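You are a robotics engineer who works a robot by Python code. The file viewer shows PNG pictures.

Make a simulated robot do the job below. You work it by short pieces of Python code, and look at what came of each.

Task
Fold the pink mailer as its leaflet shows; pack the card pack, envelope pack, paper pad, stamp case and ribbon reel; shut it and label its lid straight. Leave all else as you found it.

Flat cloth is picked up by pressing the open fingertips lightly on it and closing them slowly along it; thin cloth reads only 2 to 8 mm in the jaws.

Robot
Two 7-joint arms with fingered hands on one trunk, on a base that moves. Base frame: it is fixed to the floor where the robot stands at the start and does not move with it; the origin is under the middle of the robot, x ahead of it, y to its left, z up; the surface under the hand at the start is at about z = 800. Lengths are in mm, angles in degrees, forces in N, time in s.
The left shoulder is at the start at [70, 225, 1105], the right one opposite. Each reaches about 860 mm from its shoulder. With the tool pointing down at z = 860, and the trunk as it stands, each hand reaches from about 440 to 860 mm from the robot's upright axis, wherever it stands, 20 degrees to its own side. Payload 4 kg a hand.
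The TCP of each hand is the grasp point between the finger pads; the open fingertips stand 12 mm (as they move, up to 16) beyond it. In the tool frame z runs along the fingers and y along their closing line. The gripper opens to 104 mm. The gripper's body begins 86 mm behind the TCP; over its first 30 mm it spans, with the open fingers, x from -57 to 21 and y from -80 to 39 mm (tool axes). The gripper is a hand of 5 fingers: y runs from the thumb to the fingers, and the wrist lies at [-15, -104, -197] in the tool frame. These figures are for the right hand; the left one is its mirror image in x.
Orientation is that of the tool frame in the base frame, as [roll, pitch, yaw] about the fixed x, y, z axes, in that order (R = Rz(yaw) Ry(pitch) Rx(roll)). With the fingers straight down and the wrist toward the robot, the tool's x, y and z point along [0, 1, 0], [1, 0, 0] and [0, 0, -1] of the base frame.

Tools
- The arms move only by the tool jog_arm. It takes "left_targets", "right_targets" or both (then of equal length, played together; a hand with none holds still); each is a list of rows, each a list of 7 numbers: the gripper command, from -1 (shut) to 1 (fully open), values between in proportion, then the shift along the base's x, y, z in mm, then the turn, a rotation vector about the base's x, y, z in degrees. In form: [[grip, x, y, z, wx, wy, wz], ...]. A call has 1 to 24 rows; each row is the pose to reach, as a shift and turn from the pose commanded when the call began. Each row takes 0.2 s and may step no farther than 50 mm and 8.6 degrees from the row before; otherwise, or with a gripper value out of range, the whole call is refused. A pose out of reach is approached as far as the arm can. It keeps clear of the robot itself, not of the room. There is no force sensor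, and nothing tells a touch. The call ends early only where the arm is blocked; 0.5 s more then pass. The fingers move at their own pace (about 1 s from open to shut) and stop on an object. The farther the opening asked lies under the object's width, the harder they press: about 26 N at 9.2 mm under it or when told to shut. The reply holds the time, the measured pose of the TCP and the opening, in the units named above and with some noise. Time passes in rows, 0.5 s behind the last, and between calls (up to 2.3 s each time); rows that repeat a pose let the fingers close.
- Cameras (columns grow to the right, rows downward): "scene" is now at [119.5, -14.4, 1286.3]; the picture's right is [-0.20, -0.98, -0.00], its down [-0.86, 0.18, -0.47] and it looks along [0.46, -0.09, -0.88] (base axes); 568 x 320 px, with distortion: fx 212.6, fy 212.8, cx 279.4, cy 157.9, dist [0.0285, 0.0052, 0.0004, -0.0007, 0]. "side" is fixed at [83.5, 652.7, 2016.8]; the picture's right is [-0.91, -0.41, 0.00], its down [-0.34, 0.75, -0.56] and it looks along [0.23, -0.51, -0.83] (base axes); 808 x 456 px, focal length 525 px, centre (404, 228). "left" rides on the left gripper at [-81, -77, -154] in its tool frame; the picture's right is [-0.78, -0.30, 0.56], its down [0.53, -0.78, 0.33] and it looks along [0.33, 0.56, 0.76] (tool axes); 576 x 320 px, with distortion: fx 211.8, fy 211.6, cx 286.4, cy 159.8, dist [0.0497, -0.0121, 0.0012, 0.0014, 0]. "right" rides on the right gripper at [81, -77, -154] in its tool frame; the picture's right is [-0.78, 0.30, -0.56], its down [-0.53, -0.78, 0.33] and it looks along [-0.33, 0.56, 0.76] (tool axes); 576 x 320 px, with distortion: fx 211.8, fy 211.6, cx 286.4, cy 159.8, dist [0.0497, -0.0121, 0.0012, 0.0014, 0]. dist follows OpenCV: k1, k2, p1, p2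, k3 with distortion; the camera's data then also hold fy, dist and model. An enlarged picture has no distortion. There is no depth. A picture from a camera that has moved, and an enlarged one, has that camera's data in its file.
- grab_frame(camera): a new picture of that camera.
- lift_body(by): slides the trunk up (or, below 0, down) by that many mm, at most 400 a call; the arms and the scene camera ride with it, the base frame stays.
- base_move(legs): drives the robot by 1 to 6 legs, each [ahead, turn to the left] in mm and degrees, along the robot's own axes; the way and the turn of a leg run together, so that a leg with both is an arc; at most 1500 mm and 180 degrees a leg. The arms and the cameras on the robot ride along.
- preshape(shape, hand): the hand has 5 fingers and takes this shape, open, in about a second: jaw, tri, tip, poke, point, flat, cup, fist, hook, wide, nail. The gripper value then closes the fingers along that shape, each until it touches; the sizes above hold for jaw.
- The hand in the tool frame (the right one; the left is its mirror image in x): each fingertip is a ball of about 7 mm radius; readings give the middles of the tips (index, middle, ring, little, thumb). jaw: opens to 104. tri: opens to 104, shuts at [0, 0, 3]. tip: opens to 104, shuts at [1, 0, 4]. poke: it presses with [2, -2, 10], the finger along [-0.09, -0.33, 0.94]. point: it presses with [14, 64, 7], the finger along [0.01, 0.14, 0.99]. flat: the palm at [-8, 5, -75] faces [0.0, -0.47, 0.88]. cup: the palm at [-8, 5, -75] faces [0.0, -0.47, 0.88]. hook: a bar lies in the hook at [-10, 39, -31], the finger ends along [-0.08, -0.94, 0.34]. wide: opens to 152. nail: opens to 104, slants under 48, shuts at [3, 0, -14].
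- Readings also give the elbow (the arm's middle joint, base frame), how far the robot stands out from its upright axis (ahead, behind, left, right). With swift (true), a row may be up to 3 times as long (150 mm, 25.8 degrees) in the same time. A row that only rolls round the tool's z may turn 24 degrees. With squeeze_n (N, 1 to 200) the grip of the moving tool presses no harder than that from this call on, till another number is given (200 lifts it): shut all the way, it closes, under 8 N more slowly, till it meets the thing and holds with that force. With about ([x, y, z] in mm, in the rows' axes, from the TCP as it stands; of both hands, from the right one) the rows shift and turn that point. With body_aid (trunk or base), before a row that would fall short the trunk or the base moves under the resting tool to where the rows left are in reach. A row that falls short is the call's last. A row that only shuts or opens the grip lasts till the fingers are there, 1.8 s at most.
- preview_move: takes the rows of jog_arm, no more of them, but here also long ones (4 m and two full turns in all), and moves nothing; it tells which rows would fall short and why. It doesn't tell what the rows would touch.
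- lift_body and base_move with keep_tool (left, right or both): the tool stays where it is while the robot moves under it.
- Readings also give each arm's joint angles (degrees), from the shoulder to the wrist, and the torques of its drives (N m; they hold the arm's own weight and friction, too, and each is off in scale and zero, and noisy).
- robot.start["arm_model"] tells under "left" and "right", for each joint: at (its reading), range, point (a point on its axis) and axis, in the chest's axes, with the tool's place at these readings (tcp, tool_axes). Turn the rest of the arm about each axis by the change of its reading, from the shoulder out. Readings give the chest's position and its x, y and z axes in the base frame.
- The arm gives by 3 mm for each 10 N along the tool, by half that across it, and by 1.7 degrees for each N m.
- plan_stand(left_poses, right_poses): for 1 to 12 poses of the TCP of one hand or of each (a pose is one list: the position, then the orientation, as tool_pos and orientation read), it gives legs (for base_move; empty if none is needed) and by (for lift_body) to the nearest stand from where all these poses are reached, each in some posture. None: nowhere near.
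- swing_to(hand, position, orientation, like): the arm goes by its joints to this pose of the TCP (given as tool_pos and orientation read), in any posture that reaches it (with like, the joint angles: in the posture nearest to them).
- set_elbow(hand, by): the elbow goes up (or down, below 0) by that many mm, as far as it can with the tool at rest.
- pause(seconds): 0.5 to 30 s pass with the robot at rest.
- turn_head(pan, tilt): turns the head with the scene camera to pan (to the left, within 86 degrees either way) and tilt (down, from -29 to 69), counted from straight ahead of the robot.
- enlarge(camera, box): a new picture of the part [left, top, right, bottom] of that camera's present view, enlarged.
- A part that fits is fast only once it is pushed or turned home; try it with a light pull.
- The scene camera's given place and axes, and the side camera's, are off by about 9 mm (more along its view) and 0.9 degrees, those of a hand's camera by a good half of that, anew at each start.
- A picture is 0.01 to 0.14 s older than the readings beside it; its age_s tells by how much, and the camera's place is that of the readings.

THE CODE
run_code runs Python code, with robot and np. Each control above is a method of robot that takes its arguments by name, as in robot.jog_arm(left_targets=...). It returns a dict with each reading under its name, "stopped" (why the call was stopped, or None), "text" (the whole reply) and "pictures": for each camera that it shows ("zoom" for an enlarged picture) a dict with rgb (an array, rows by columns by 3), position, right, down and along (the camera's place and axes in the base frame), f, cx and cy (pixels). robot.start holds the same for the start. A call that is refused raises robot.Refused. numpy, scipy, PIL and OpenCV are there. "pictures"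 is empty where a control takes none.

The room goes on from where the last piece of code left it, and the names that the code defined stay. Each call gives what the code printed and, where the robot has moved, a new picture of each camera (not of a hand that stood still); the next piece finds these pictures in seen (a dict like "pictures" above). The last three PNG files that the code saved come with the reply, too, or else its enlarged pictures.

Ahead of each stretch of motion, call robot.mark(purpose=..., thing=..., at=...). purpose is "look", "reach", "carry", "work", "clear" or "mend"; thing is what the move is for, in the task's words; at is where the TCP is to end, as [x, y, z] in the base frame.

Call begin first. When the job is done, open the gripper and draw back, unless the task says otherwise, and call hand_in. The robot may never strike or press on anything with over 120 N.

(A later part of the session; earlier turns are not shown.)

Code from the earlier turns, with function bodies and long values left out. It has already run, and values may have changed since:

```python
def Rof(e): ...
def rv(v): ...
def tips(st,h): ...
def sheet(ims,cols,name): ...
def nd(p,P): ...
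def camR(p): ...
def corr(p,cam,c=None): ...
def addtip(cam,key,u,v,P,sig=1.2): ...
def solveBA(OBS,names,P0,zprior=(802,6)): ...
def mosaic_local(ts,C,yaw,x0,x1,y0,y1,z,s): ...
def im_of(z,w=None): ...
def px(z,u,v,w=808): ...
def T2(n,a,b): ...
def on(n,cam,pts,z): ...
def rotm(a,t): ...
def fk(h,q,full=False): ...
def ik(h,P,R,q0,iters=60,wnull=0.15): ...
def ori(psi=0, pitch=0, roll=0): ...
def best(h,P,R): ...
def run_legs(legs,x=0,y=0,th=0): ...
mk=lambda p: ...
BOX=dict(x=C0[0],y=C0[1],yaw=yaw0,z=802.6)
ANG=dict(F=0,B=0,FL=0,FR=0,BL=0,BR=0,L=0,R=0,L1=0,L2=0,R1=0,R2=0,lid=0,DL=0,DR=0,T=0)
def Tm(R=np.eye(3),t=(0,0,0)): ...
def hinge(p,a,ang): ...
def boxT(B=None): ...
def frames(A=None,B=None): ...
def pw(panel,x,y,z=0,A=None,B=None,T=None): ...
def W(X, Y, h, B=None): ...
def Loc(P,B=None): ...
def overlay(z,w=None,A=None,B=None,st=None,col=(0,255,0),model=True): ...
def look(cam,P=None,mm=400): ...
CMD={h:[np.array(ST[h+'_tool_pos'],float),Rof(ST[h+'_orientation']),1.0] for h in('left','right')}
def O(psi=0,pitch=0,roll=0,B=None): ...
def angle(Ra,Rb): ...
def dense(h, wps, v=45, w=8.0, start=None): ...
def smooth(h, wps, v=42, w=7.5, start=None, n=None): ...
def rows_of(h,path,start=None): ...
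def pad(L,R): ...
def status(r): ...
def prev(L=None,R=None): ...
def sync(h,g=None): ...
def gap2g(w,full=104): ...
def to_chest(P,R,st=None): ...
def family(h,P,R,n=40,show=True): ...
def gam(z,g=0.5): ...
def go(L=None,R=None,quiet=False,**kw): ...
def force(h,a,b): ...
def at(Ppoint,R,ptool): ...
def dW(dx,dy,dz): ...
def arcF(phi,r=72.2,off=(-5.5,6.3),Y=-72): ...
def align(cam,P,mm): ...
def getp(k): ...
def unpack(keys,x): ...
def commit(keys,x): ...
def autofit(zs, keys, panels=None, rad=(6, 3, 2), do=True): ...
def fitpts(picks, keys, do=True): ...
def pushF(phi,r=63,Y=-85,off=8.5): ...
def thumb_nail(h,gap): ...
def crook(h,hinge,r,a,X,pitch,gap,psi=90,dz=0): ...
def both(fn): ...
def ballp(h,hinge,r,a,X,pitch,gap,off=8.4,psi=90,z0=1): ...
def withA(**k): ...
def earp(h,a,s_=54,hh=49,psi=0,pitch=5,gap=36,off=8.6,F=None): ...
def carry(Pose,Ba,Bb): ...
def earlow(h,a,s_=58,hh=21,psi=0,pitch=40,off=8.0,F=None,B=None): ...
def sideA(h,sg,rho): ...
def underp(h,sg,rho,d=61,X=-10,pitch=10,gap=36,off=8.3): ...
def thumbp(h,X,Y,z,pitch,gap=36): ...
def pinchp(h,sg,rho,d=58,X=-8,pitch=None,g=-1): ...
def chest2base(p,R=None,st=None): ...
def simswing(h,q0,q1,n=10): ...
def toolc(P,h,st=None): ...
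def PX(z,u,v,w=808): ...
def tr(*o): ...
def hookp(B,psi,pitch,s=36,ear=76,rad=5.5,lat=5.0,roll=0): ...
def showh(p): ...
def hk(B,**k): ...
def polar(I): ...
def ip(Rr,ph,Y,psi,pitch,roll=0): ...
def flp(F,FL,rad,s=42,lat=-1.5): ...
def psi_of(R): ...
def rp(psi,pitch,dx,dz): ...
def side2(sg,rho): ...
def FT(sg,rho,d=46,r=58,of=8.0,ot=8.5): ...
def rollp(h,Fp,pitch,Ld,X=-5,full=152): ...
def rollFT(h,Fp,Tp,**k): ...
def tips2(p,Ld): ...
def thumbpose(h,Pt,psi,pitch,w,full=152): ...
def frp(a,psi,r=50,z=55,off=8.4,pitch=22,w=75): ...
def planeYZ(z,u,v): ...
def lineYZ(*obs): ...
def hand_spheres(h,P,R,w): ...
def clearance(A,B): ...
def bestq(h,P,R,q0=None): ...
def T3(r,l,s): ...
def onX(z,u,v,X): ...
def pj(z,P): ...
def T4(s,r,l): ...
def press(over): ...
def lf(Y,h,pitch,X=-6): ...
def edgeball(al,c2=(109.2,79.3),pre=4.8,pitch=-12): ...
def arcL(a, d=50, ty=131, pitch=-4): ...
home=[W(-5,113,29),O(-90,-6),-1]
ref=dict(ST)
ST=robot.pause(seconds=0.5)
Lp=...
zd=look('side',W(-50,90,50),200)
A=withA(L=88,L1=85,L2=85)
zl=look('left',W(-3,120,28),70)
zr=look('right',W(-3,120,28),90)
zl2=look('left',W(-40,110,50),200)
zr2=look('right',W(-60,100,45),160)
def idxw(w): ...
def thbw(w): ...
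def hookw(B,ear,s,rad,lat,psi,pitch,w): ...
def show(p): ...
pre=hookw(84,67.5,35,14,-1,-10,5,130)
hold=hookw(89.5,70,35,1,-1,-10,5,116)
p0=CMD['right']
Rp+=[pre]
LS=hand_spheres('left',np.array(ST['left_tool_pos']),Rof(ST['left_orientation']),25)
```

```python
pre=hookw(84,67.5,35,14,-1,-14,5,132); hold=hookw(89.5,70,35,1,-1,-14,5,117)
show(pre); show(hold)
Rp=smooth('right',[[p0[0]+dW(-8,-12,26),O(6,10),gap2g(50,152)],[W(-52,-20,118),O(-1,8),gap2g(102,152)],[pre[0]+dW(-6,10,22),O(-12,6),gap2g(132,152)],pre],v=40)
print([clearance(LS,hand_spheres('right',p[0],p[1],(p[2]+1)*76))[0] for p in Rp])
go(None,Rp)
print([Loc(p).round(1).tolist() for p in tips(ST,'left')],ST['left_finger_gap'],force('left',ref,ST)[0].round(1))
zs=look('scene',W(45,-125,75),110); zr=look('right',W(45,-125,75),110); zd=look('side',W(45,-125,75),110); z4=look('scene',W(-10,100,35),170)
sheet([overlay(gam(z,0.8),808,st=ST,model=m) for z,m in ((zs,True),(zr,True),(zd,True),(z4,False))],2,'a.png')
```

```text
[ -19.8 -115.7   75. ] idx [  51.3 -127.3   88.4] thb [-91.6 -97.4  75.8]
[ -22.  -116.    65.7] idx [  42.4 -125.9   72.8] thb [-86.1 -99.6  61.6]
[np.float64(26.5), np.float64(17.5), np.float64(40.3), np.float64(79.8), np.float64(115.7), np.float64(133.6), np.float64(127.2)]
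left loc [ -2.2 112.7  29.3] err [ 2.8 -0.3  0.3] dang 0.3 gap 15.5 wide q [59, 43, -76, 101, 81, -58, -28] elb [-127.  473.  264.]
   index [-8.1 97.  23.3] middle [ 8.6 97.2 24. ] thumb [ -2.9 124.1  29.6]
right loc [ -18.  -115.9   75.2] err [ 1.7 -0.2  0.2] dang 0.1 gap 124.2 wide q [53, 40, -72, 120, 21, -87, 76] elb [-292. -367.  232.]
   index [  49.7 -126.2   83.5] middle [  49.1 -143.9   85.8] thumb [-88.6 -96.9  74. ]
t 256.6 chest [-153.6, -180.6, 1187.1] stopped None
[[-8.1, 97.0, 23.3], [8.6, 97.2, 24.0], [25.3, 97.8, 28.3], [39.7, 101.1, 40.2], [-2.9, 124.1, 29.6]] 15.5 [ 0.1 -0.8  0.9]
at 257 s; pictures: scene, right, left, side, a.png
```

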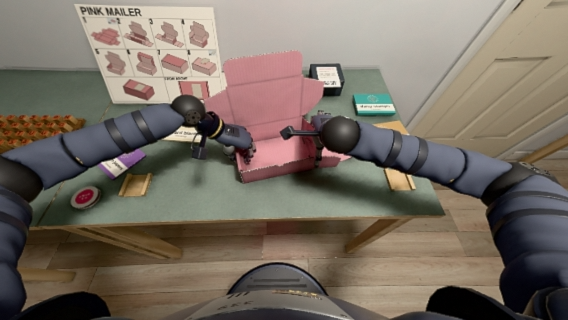

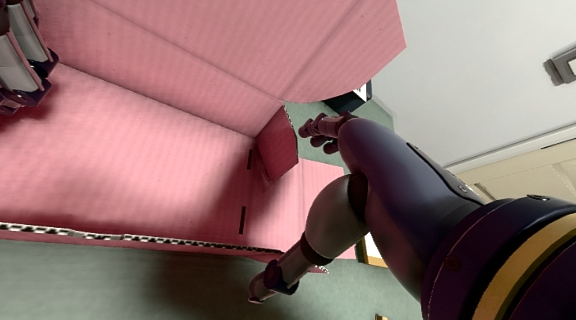

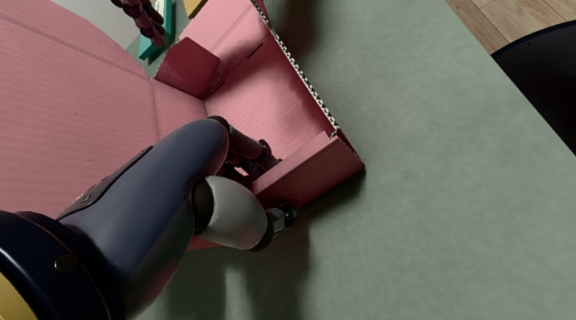

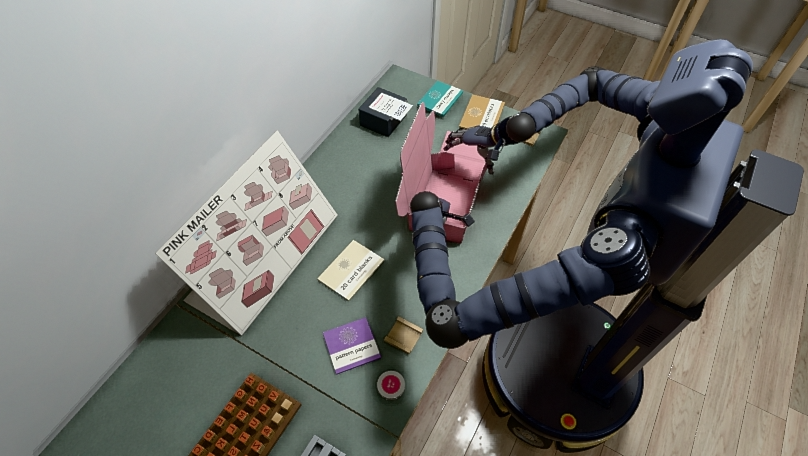

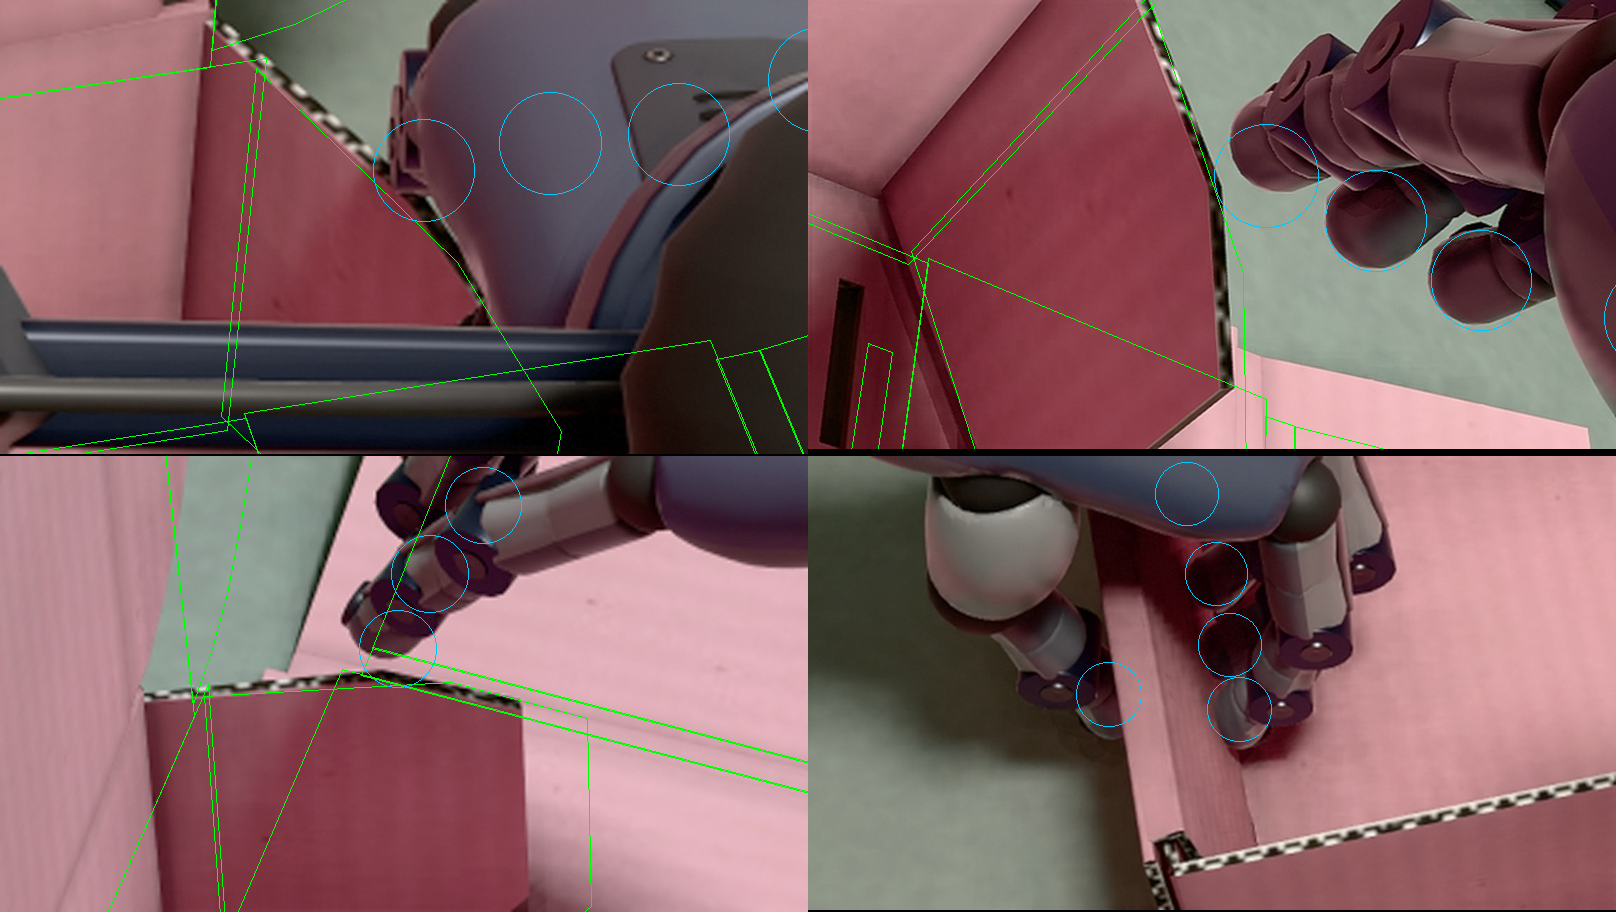

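```python
zs=look('scene',W(0,0,30),460); zd=look('side',W(0,-40,60),560); zr=look('right',W(0,-60,30),330); zl=look('left',W(-10,0,30),420)
BOX['yaw']+=2; BOX['x']+=4; ANG['L']=90; ANG['L1']=75; ANG['L2']=100
autofit([zs,zd,zl],['x','y','yaw','B','F','lid'],rad=(7,4,2))
print(BOX,ANG)
sheet([overlay(gam(z,0.8),808,st=ST) for z in (zs,zd,zr,zl)],2,'a.png')
```

```text
n [86, 111, 88] med 0.37
{'x': 352.5, 'y': -234.6, 'yaw': 6.7, 'B': 83.3, 'F': 88.8, 'lid': 1.2}
{'x': np.float64(352.48911963594526), 'y': np.float64(-234.5923788489107), 'yaw': np.float64(6.732247637626993), 'z': 802.6} {'F': np.float64(88.80558404594206), 'B': np.float64(83.28359279893944), 'FL': 89, 'FR': -9, 'BL': 89, 'BR': 67.5, 'L': 90, 'R': 0, 'L1': 75, 'L2': 100, 'R1': 7, 'R2': np.float64(9.71434464466279), 'lid': np.float64(1.2018773420732713), 'DL': 0, 'DR': 0, 'T': -3}
at 257 s; pictures: a.png
```

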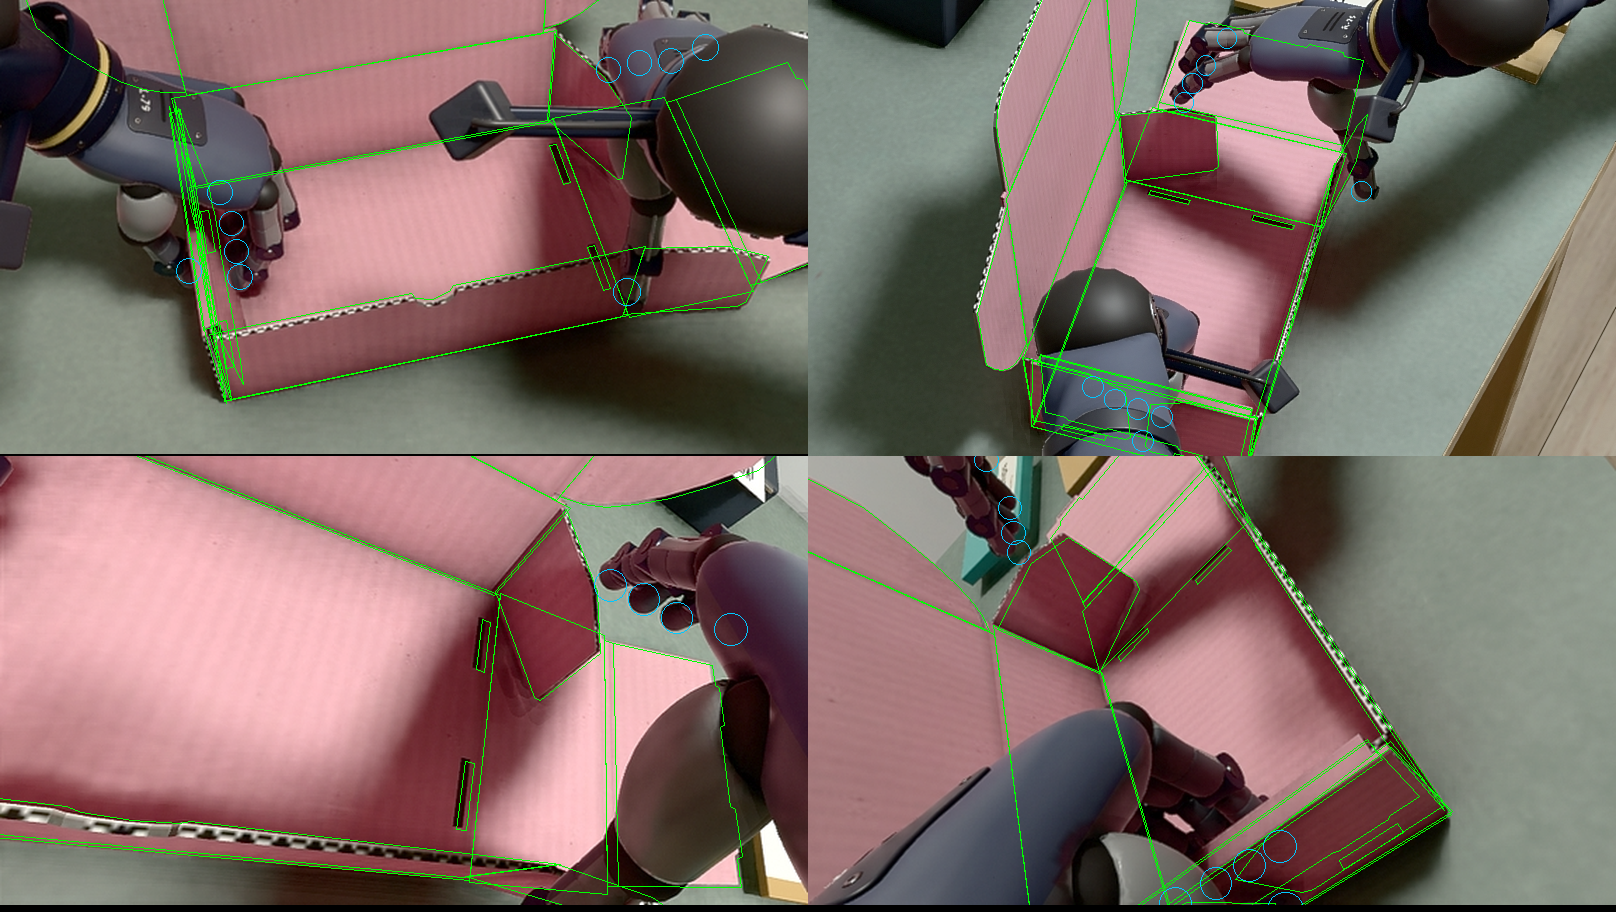

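```python
pre=hookw(83.3,67.5,35,12,-1,-14,5,132); t1=hookw(83.5,67.5,35,5,-1,-14,5,132); t2=hookw(86.5,68.5,35,2,-1,-14,5,124); hold=hookw(89.5,70,35,0,-1,-14,5,117)
for p in (pre,t1,t2,hold): show(p)
robot.mark(purpose='work',thing='back wall of the mailer, held upright',at=hold[0].round().tolist())
ref=dict(ST)
go(None,[pre,t1,t2,hold,hold])
print(force('right',ref,ST)[0].round(1),ST['left_finger_gap'])
zs=look('scene',W(0,0,30),460); zd=look('side',W(0,-40,60),560); zr=look('right',W(45,-125,70),130); z4=look('scene',W(-30,105,35),130)
autofit([zs,zd],['x','y','yaw','B','F','lid','BR'],rad=(9,5,2))
sheet([overlay(gam(z,0.8),808,st=ST,model=m) for z,m in ((zs,True),(zd,True),(zr,False),(z4,False))],2,'a.png')
```

```text
[ -18.9 -115.7   73.3] idx [  52.2 -127.3   86.7] thb [-90.8 -97.4  74.1]
[ -20.  -115.7   66.3] idx [  51.1 -127.3   79.6] thb [-91.9 -97.4  67. ]
[ -20.9 -116.    65.5] idx [  46.6 -126.8   75.3] thb [-88.7 -98.8  63.5]
[ -22.  -116.    64.7] idx [  42.4 -125.9   71.8] thb [-86.1 -99.6  60.6]
left loc [ -3.7 110.8  29.2] err [ 2.7 -0.3  0.2] dang 0.3 gap 9.8 wide q [59, 43, -76, 101, 81, -58, -28] elb [-119.  476.  264.]
   index [-10.6  98.   23.7] middle [ 5.7 99.1 24.4] thumb [ -5.2 117.9  28.6]
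right loc [ -21.6 -115.3   63.8] err [ 0.4  0.7 -0.9] dang 0.2 gap 116.1 wide q [52, 39, -73, 118, 21, -84, 74] elb [-311. -361.  227.]
   index [  36.1 -124.1   68.2] middle [  36.3 -141.4   68.9] thumb [ -73.3 -102.    56.4]
t 258.7 chest [-153.9, -180.5, 1187.0] stopped None
[ 0.6 -0.3 -1.1] 9.8
n [21, 64] med 0.6
{'x': 356.5, 'y': -238.2, 'yaw': 7.8, 'B': 83.7, 'F': 86.0, 'lid': 2.7, 'BR': 67.5}
at 259 s; pictures: scene, right, left, side, a.png
```

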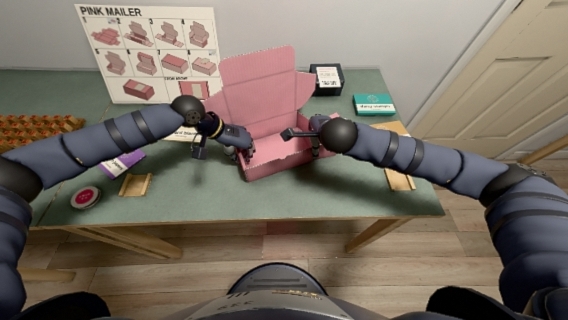

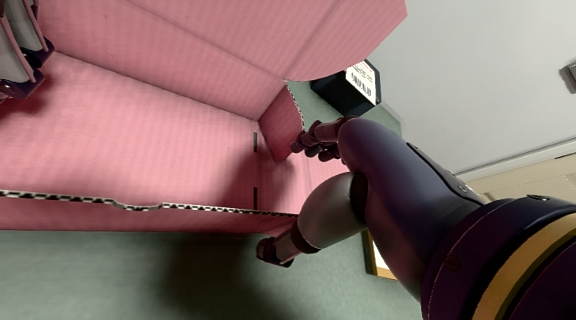

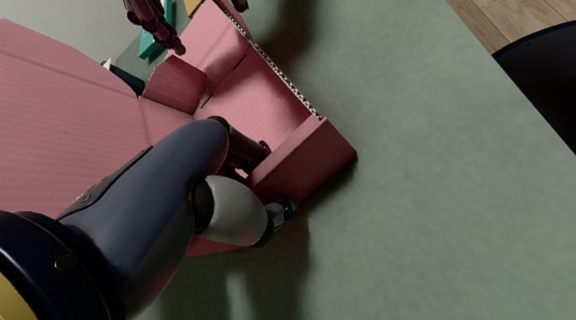

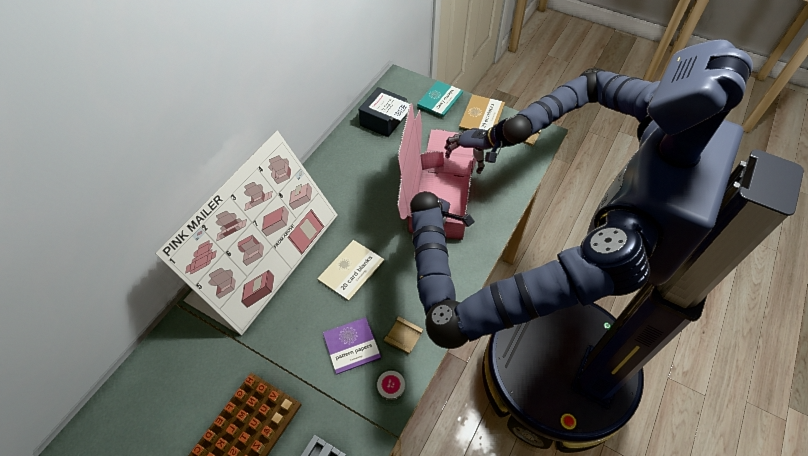

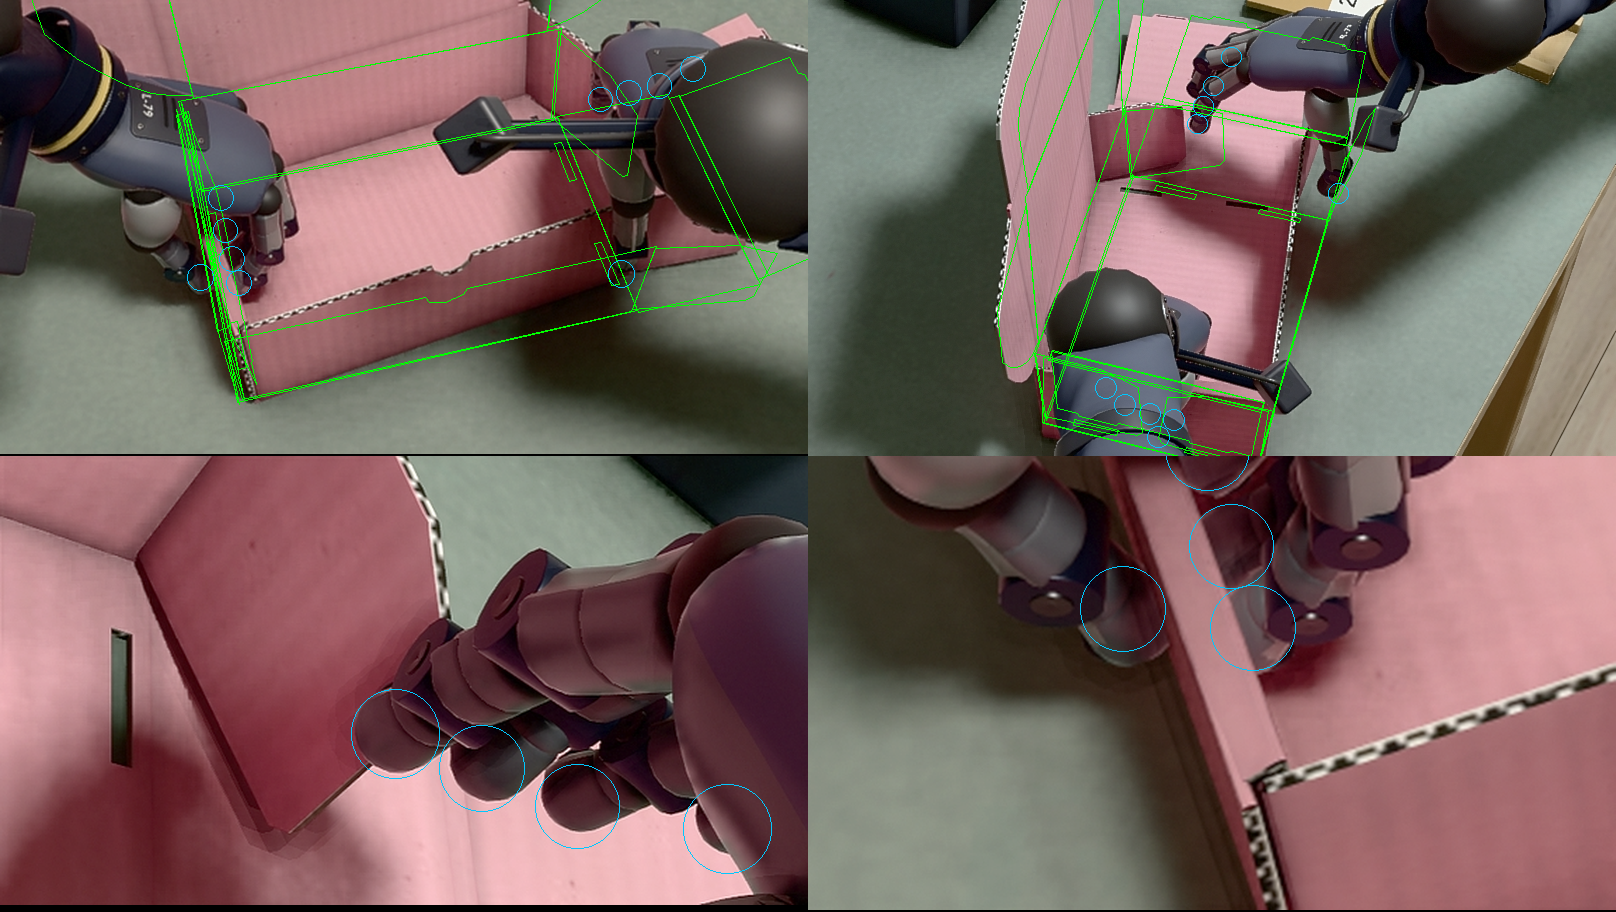

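```python
zs=look('scene',W(15,0,30),500); zd=look('side',W(15,-40,60),560); zr=look('right',W(15,-60,30),330); zl=look('left',W(-10,0,30),420)
for nm,a,b in [('slot far near end',None,None)]: pass
BOX['yaw']=14.5; BOX['x']=369; BOX['y']=-235
sheet([overlay(gam(z,0.8),808,st=ST) for z in (zs,zd,zr,zl)],2,'b.png')
autofit([zs,zd,zl],['x','y','yaw','B','F','lid','L'],rad=(9,6,4,2))
sheet([overlay(gam(z,0.8),808,st=ST) for z in (zs,zd,zr,zl)],2,'a.png')
```

```text
n [74, 103, 92] med 0.44
{'x': 367.6, 'y': -236.2, 'yaw': 15.1, 'B': 85.4, 'F': 93.0, 'lid': -1.8, 'L': 84.0}
at 259 s; pictures: b.png, a.png
```

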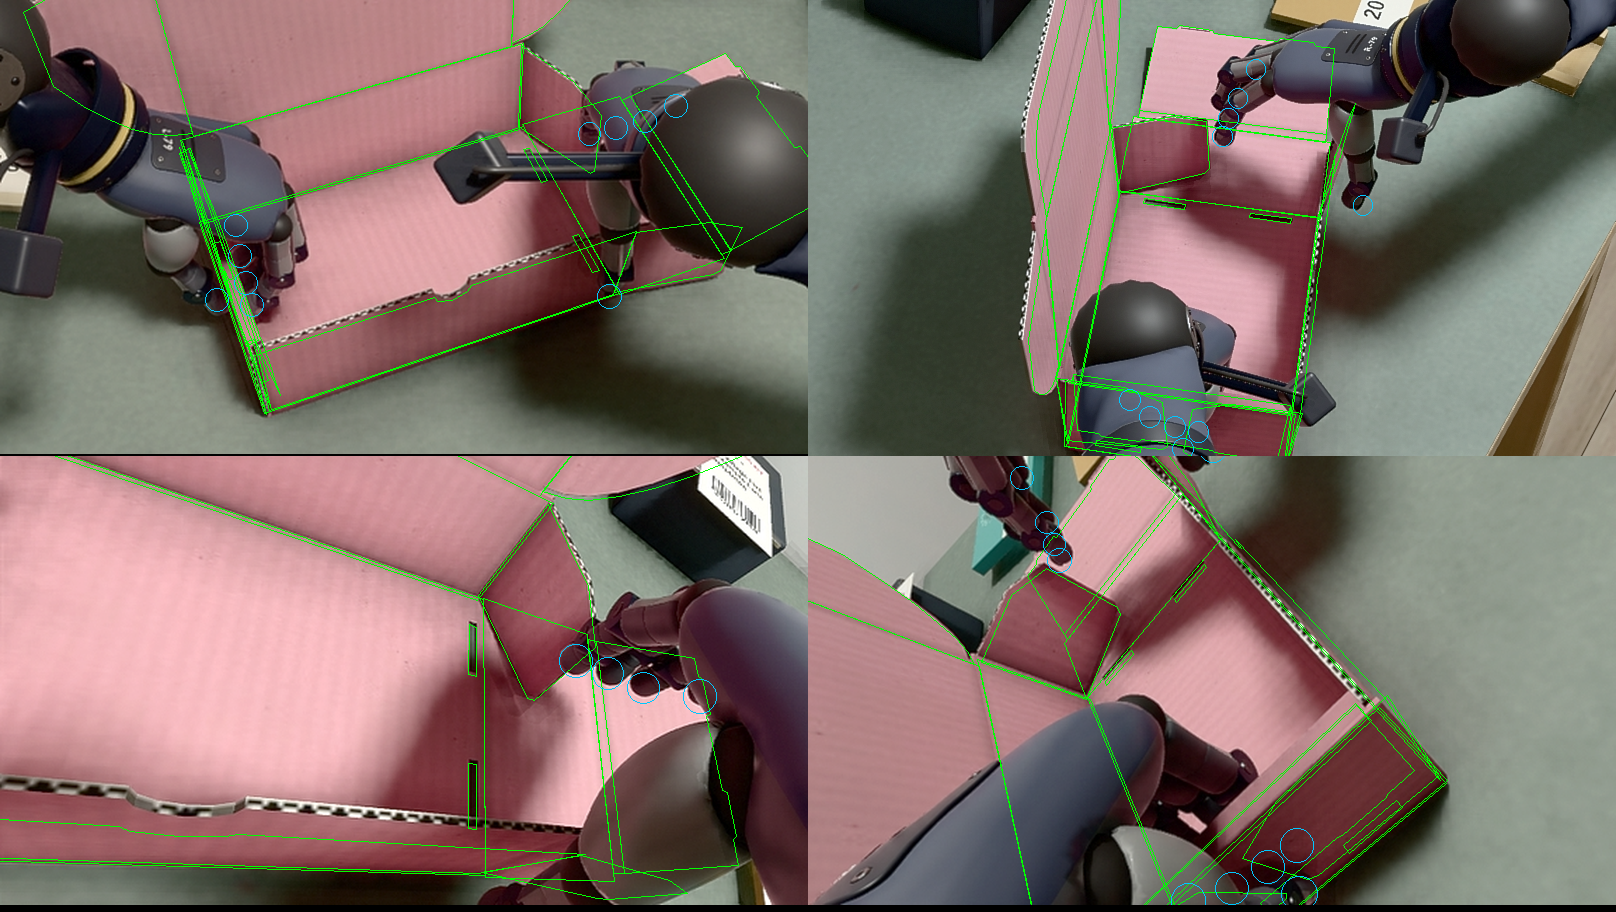

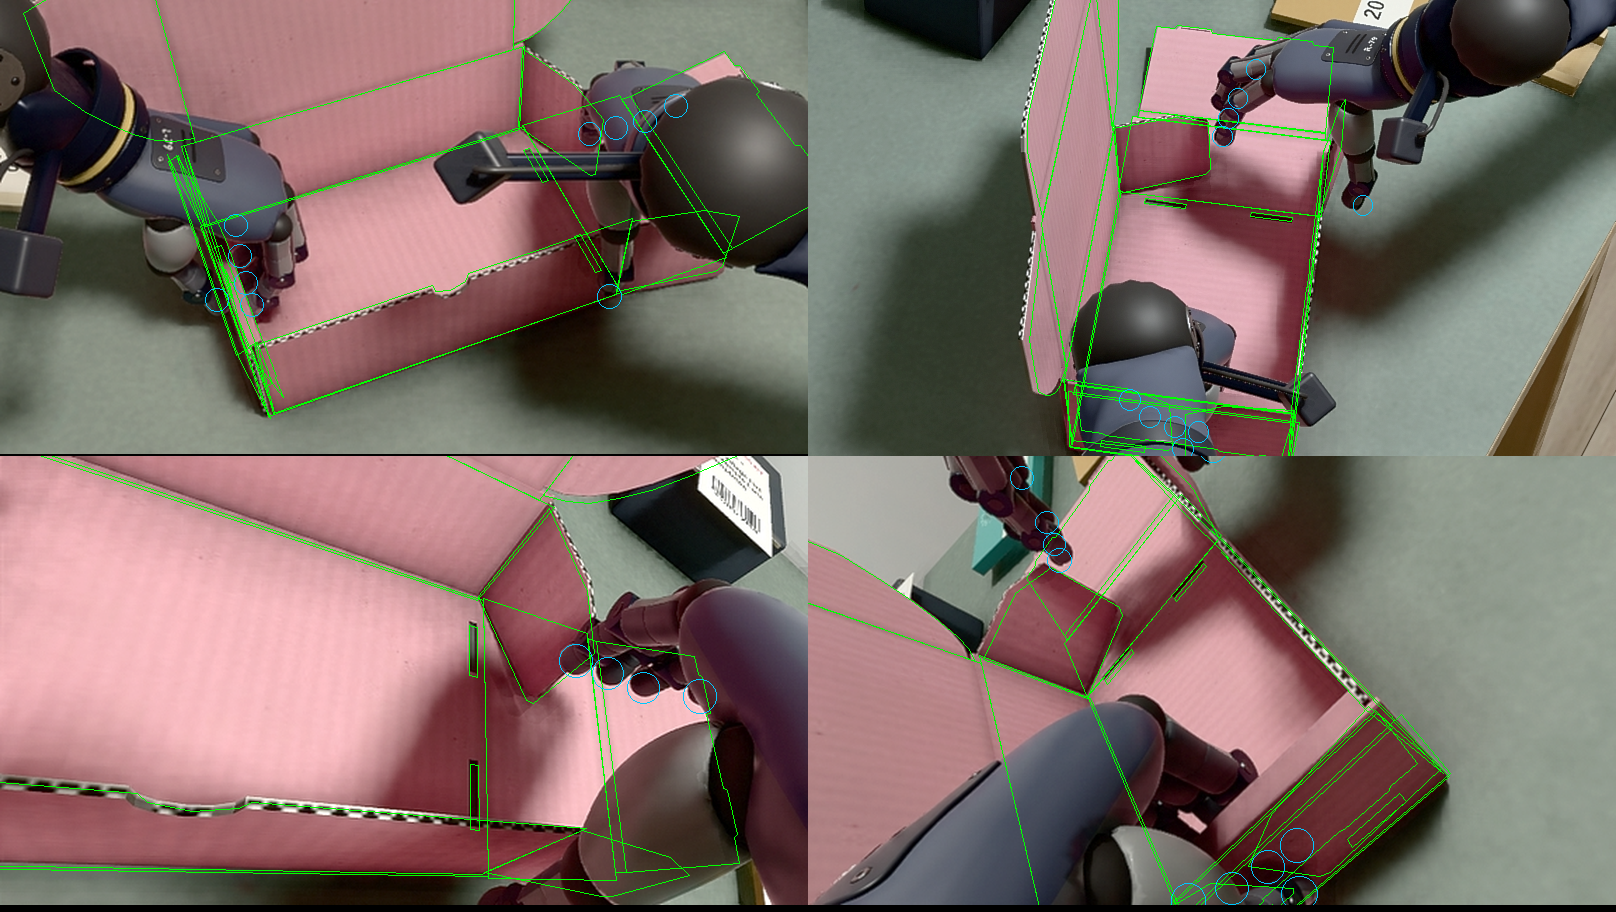

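```python
ANG['L']=90; ANG['L1']=90; ANG['L2']=90; ANG['F']=91
zs=look('scene',W(-40,110,40),150); zd=look('side',W(-50,110,40),150); zr=look('right',W(-30,100,10),170); zl=look('left',W(-60,113,50),130)
sheet([overlay(gam(z,0.6),808,st=ST,model=False) for z in (zs,zd,zr,zl)],2,'a.png')
print([Loc(p).round(1).tolist() for p in tips(ST,'left')], Loc(ST['left_tool_pos']), ST['left_fingertips'])
```

```text
[[-10.3, 104.0, 23.7], [5.9, 102.6, 24.4], [23.4, 100.9, 28.8], [37.4, 97.7, 40.8], [-2.1, 122.9, 28.6]] [ -1.69 115.6   29.2 ] [[-6.4, 13.5, 4.1], [9.8, 11.8, 3.7], [27.3, 9.9, -0.5], [41.7, 9.3, -12.5], [-1.7, -7.0, 1.3]]
at 259 s; pictures: a.png
```

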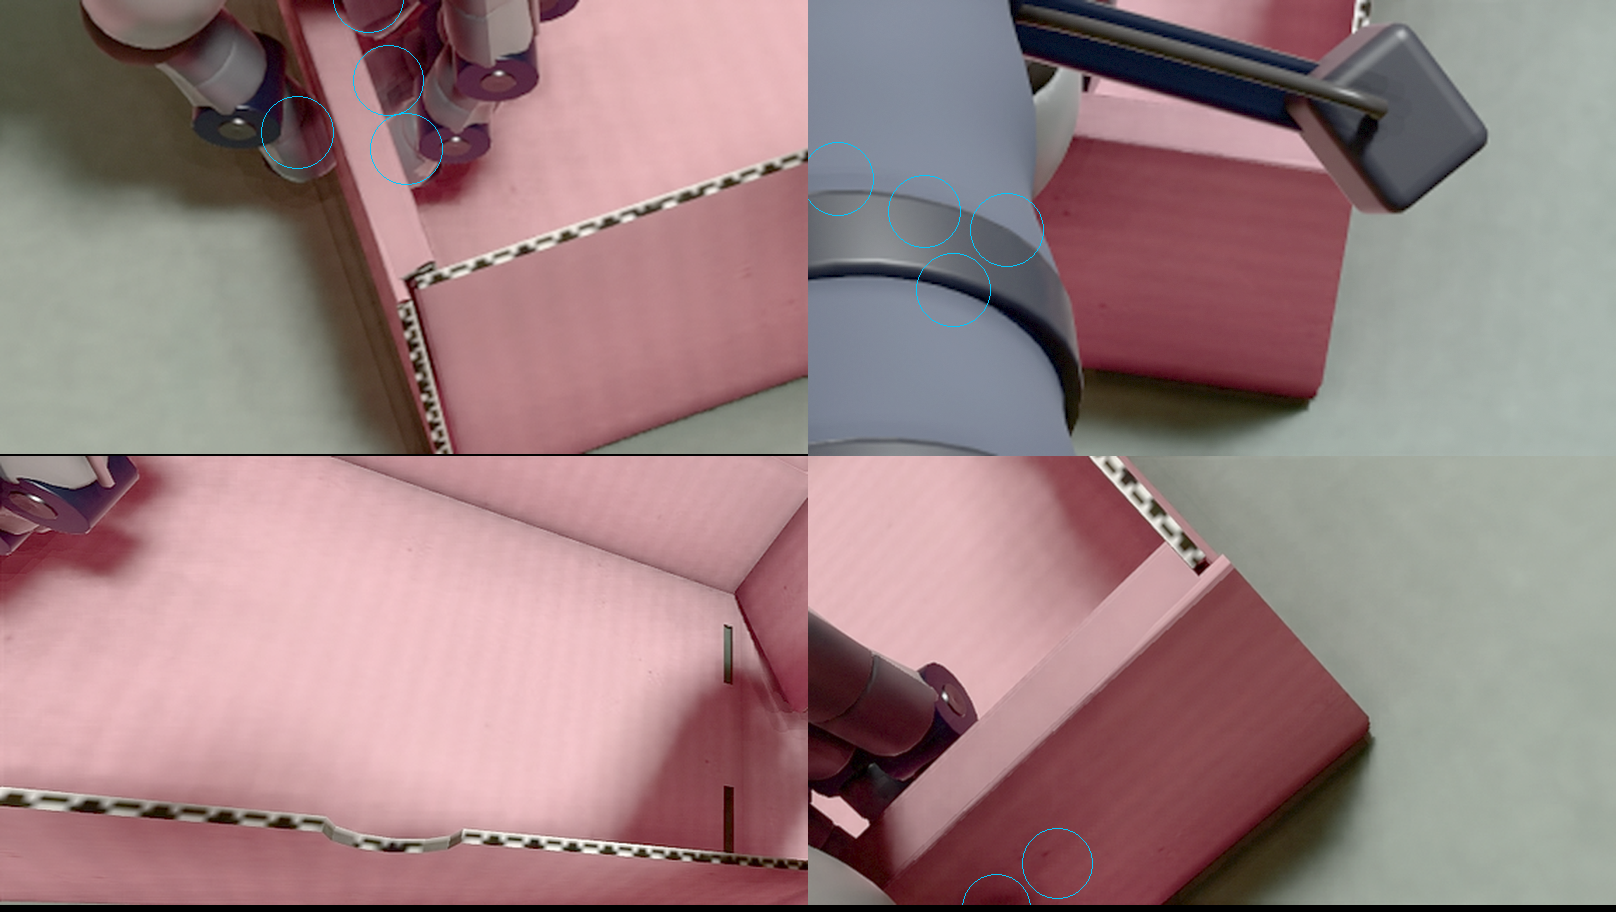

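```python
robot.mark(purpose='work',thing='left inner wall: check that the tabs hold',at=CMD['left'][0].round().tolist())
p=CMD['left']
go([[p[0],p[1],gap2g(26,152)]],None)
zs=look('scene',W(-30,105,40),170); zd=look('side',W(-50,110,40),150); zs2=look('scene',W(15,0,30),500); zl=look('left',W(-40,113,50),170)
sheet([overlay(gam(z,0.7),808,st=ST,model=m) for z,m in ((zs,False),(zd,False),(zs2,True),(zl,False))],2,'a.png')
```

```text
left loc [ -5.  117.1  28.8] err [-0.7  0.8 -0.2] dang 0.2 gap 25.7 wide q [59, 44, -76, 102, 80, -58, -27] elb [-64. 494. 263.]
   index [-14.4  98.2  22.2] middle [ 2.  96.3 22.9] thumb [ -0.5 137.9  28.1]
right loc [ -52.4 -105.6   63.9] err [ 0.5  0.4 -0.8] dang 0.2 gap 116.7 wide q [52, 39, -73, 118, 21, -84, 74] elb [-374. -306.  227.]
   index [   9.3 -125.    70.4] middle [   4.7 -141.6   69.6] thumb [-113.9  -80.1   60.3]
t 261.0 chest [-153.8, -180.6, 1187.1] stopped None
at 261 s; pictures: scene, left, side, a.png
```

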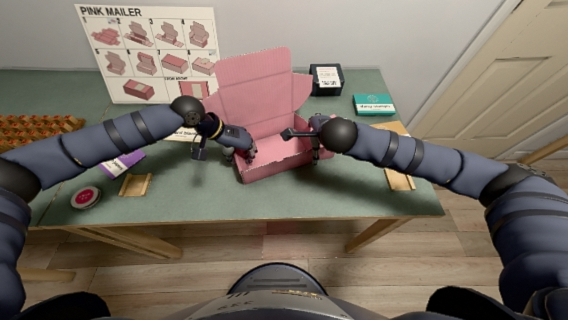

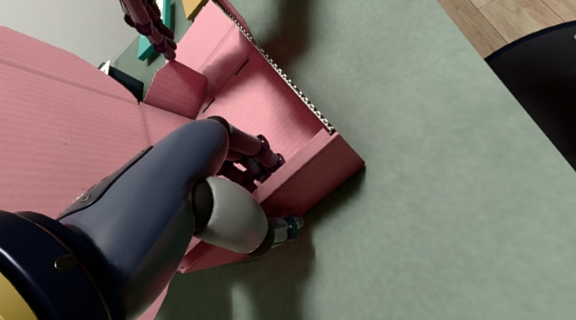

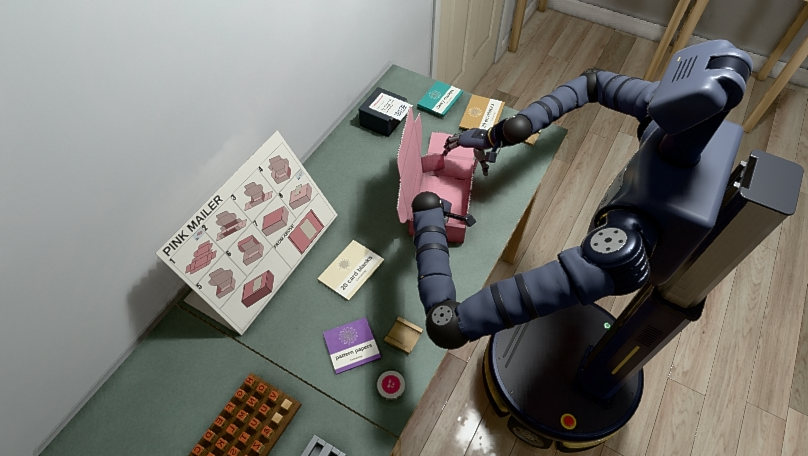

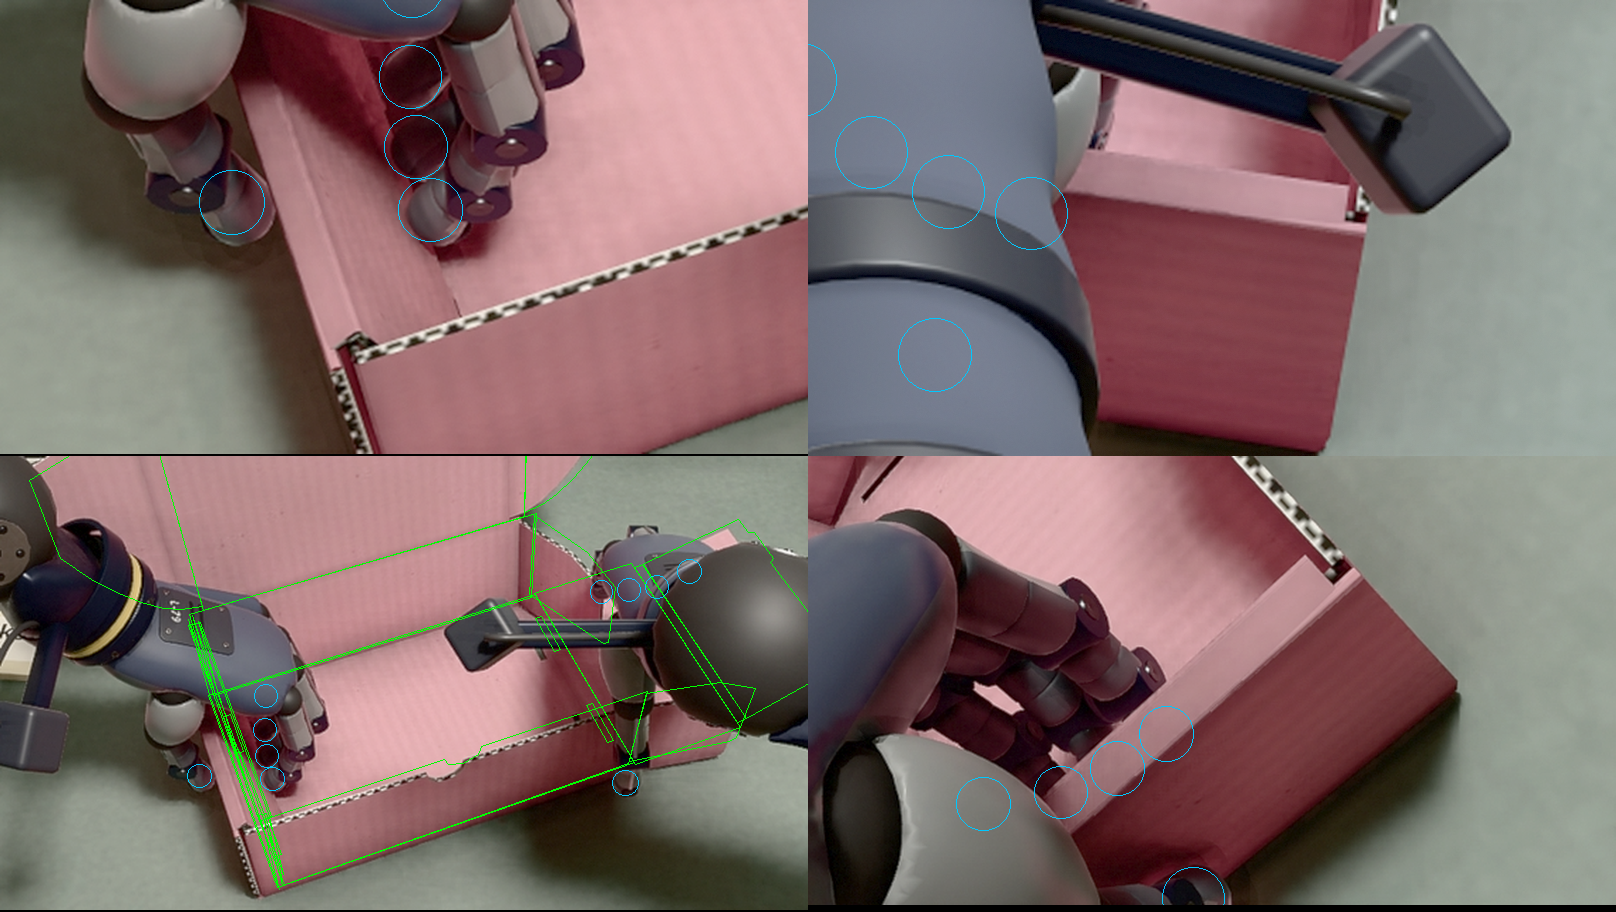

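```python
zs=look('scene',W(0,10,30),500); zd=look('side',W(0,-30,60),560); zr=look('right',W(15,-60,30),330); zl=look('left',W(-10,10,30),420)
P=W(0,11,0); BOX['x'],BOX['y']=P[0],P[1]; ANG['F']=87; ANG['B']=84; ANG['L']=88; ANG['L1']=70; ANG['L2']=90
autofit([zs,zd,zl],['x','y','yaw','B','F','lid'],rad=(7,4,2))
sheet([overlay(gam(z,0.8),808,st=ST) for z in (zs,zd,zr,zl)],2,'a.png')
print([Loc(p).round(1).tolist() for p in tips(ST,'left')],[Loc(p).round(1).tolist() for p in tips(ST,'right')])
```

```text
n [67, 128, 92] med 0.48
{'x': 362.4, 'y': -226.4, 'yaw': 14.9, 'B': 85.4, 'F': 91.2, 'lid': -4.5}
[[-12.2, 87.4, 22.2], [4.2, 85.6, 22.9], [20.1, 81.5, 26.6], [35.4, 75.0, 38.3], [1.6, 127.2, 28.1]] [[12.3, -135.7, 70.4], [7.7, -152.3, 69.6], [1.1, -167.6, 73.3], [-10.0, -179.3, 93.7], [-111.1, -91.2, 60.3]]
at 261 s; pictures: a.png
```

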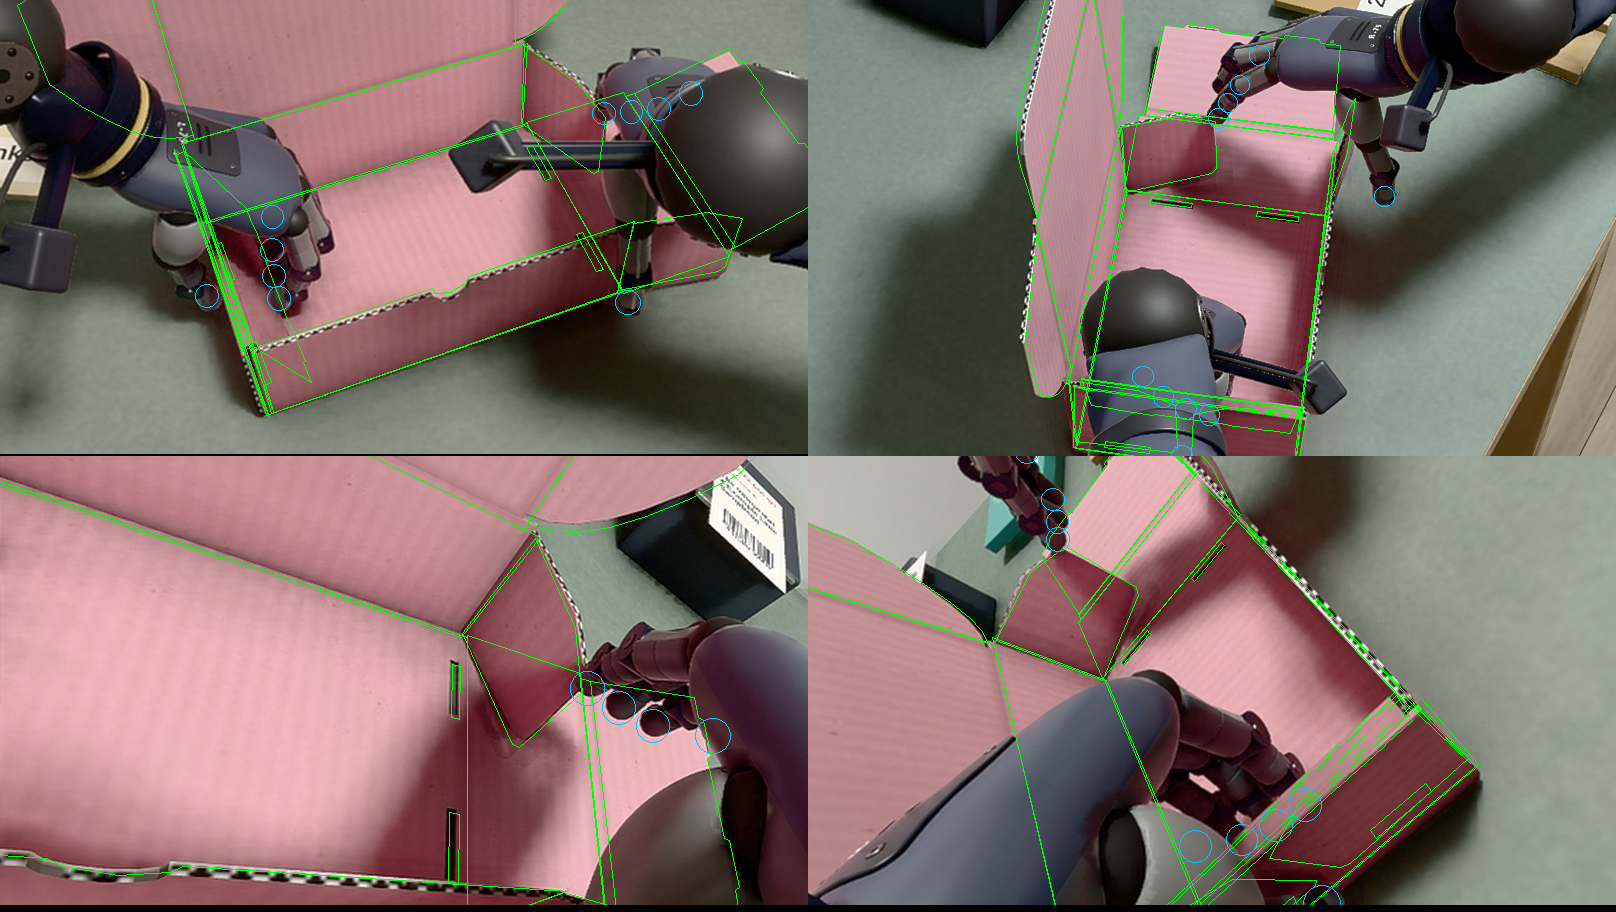

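```python
z1=look('scene',W(55,-122,70),110); z2=look('side',W(55,-122,70),110); z3=look('right',W(55,-122,70),130)
sheet([overlay(z,808,st=ST) for z in (z1,z2,z3)],2,'a.png')
```

```text
at 261 s; pictures: a.png
```

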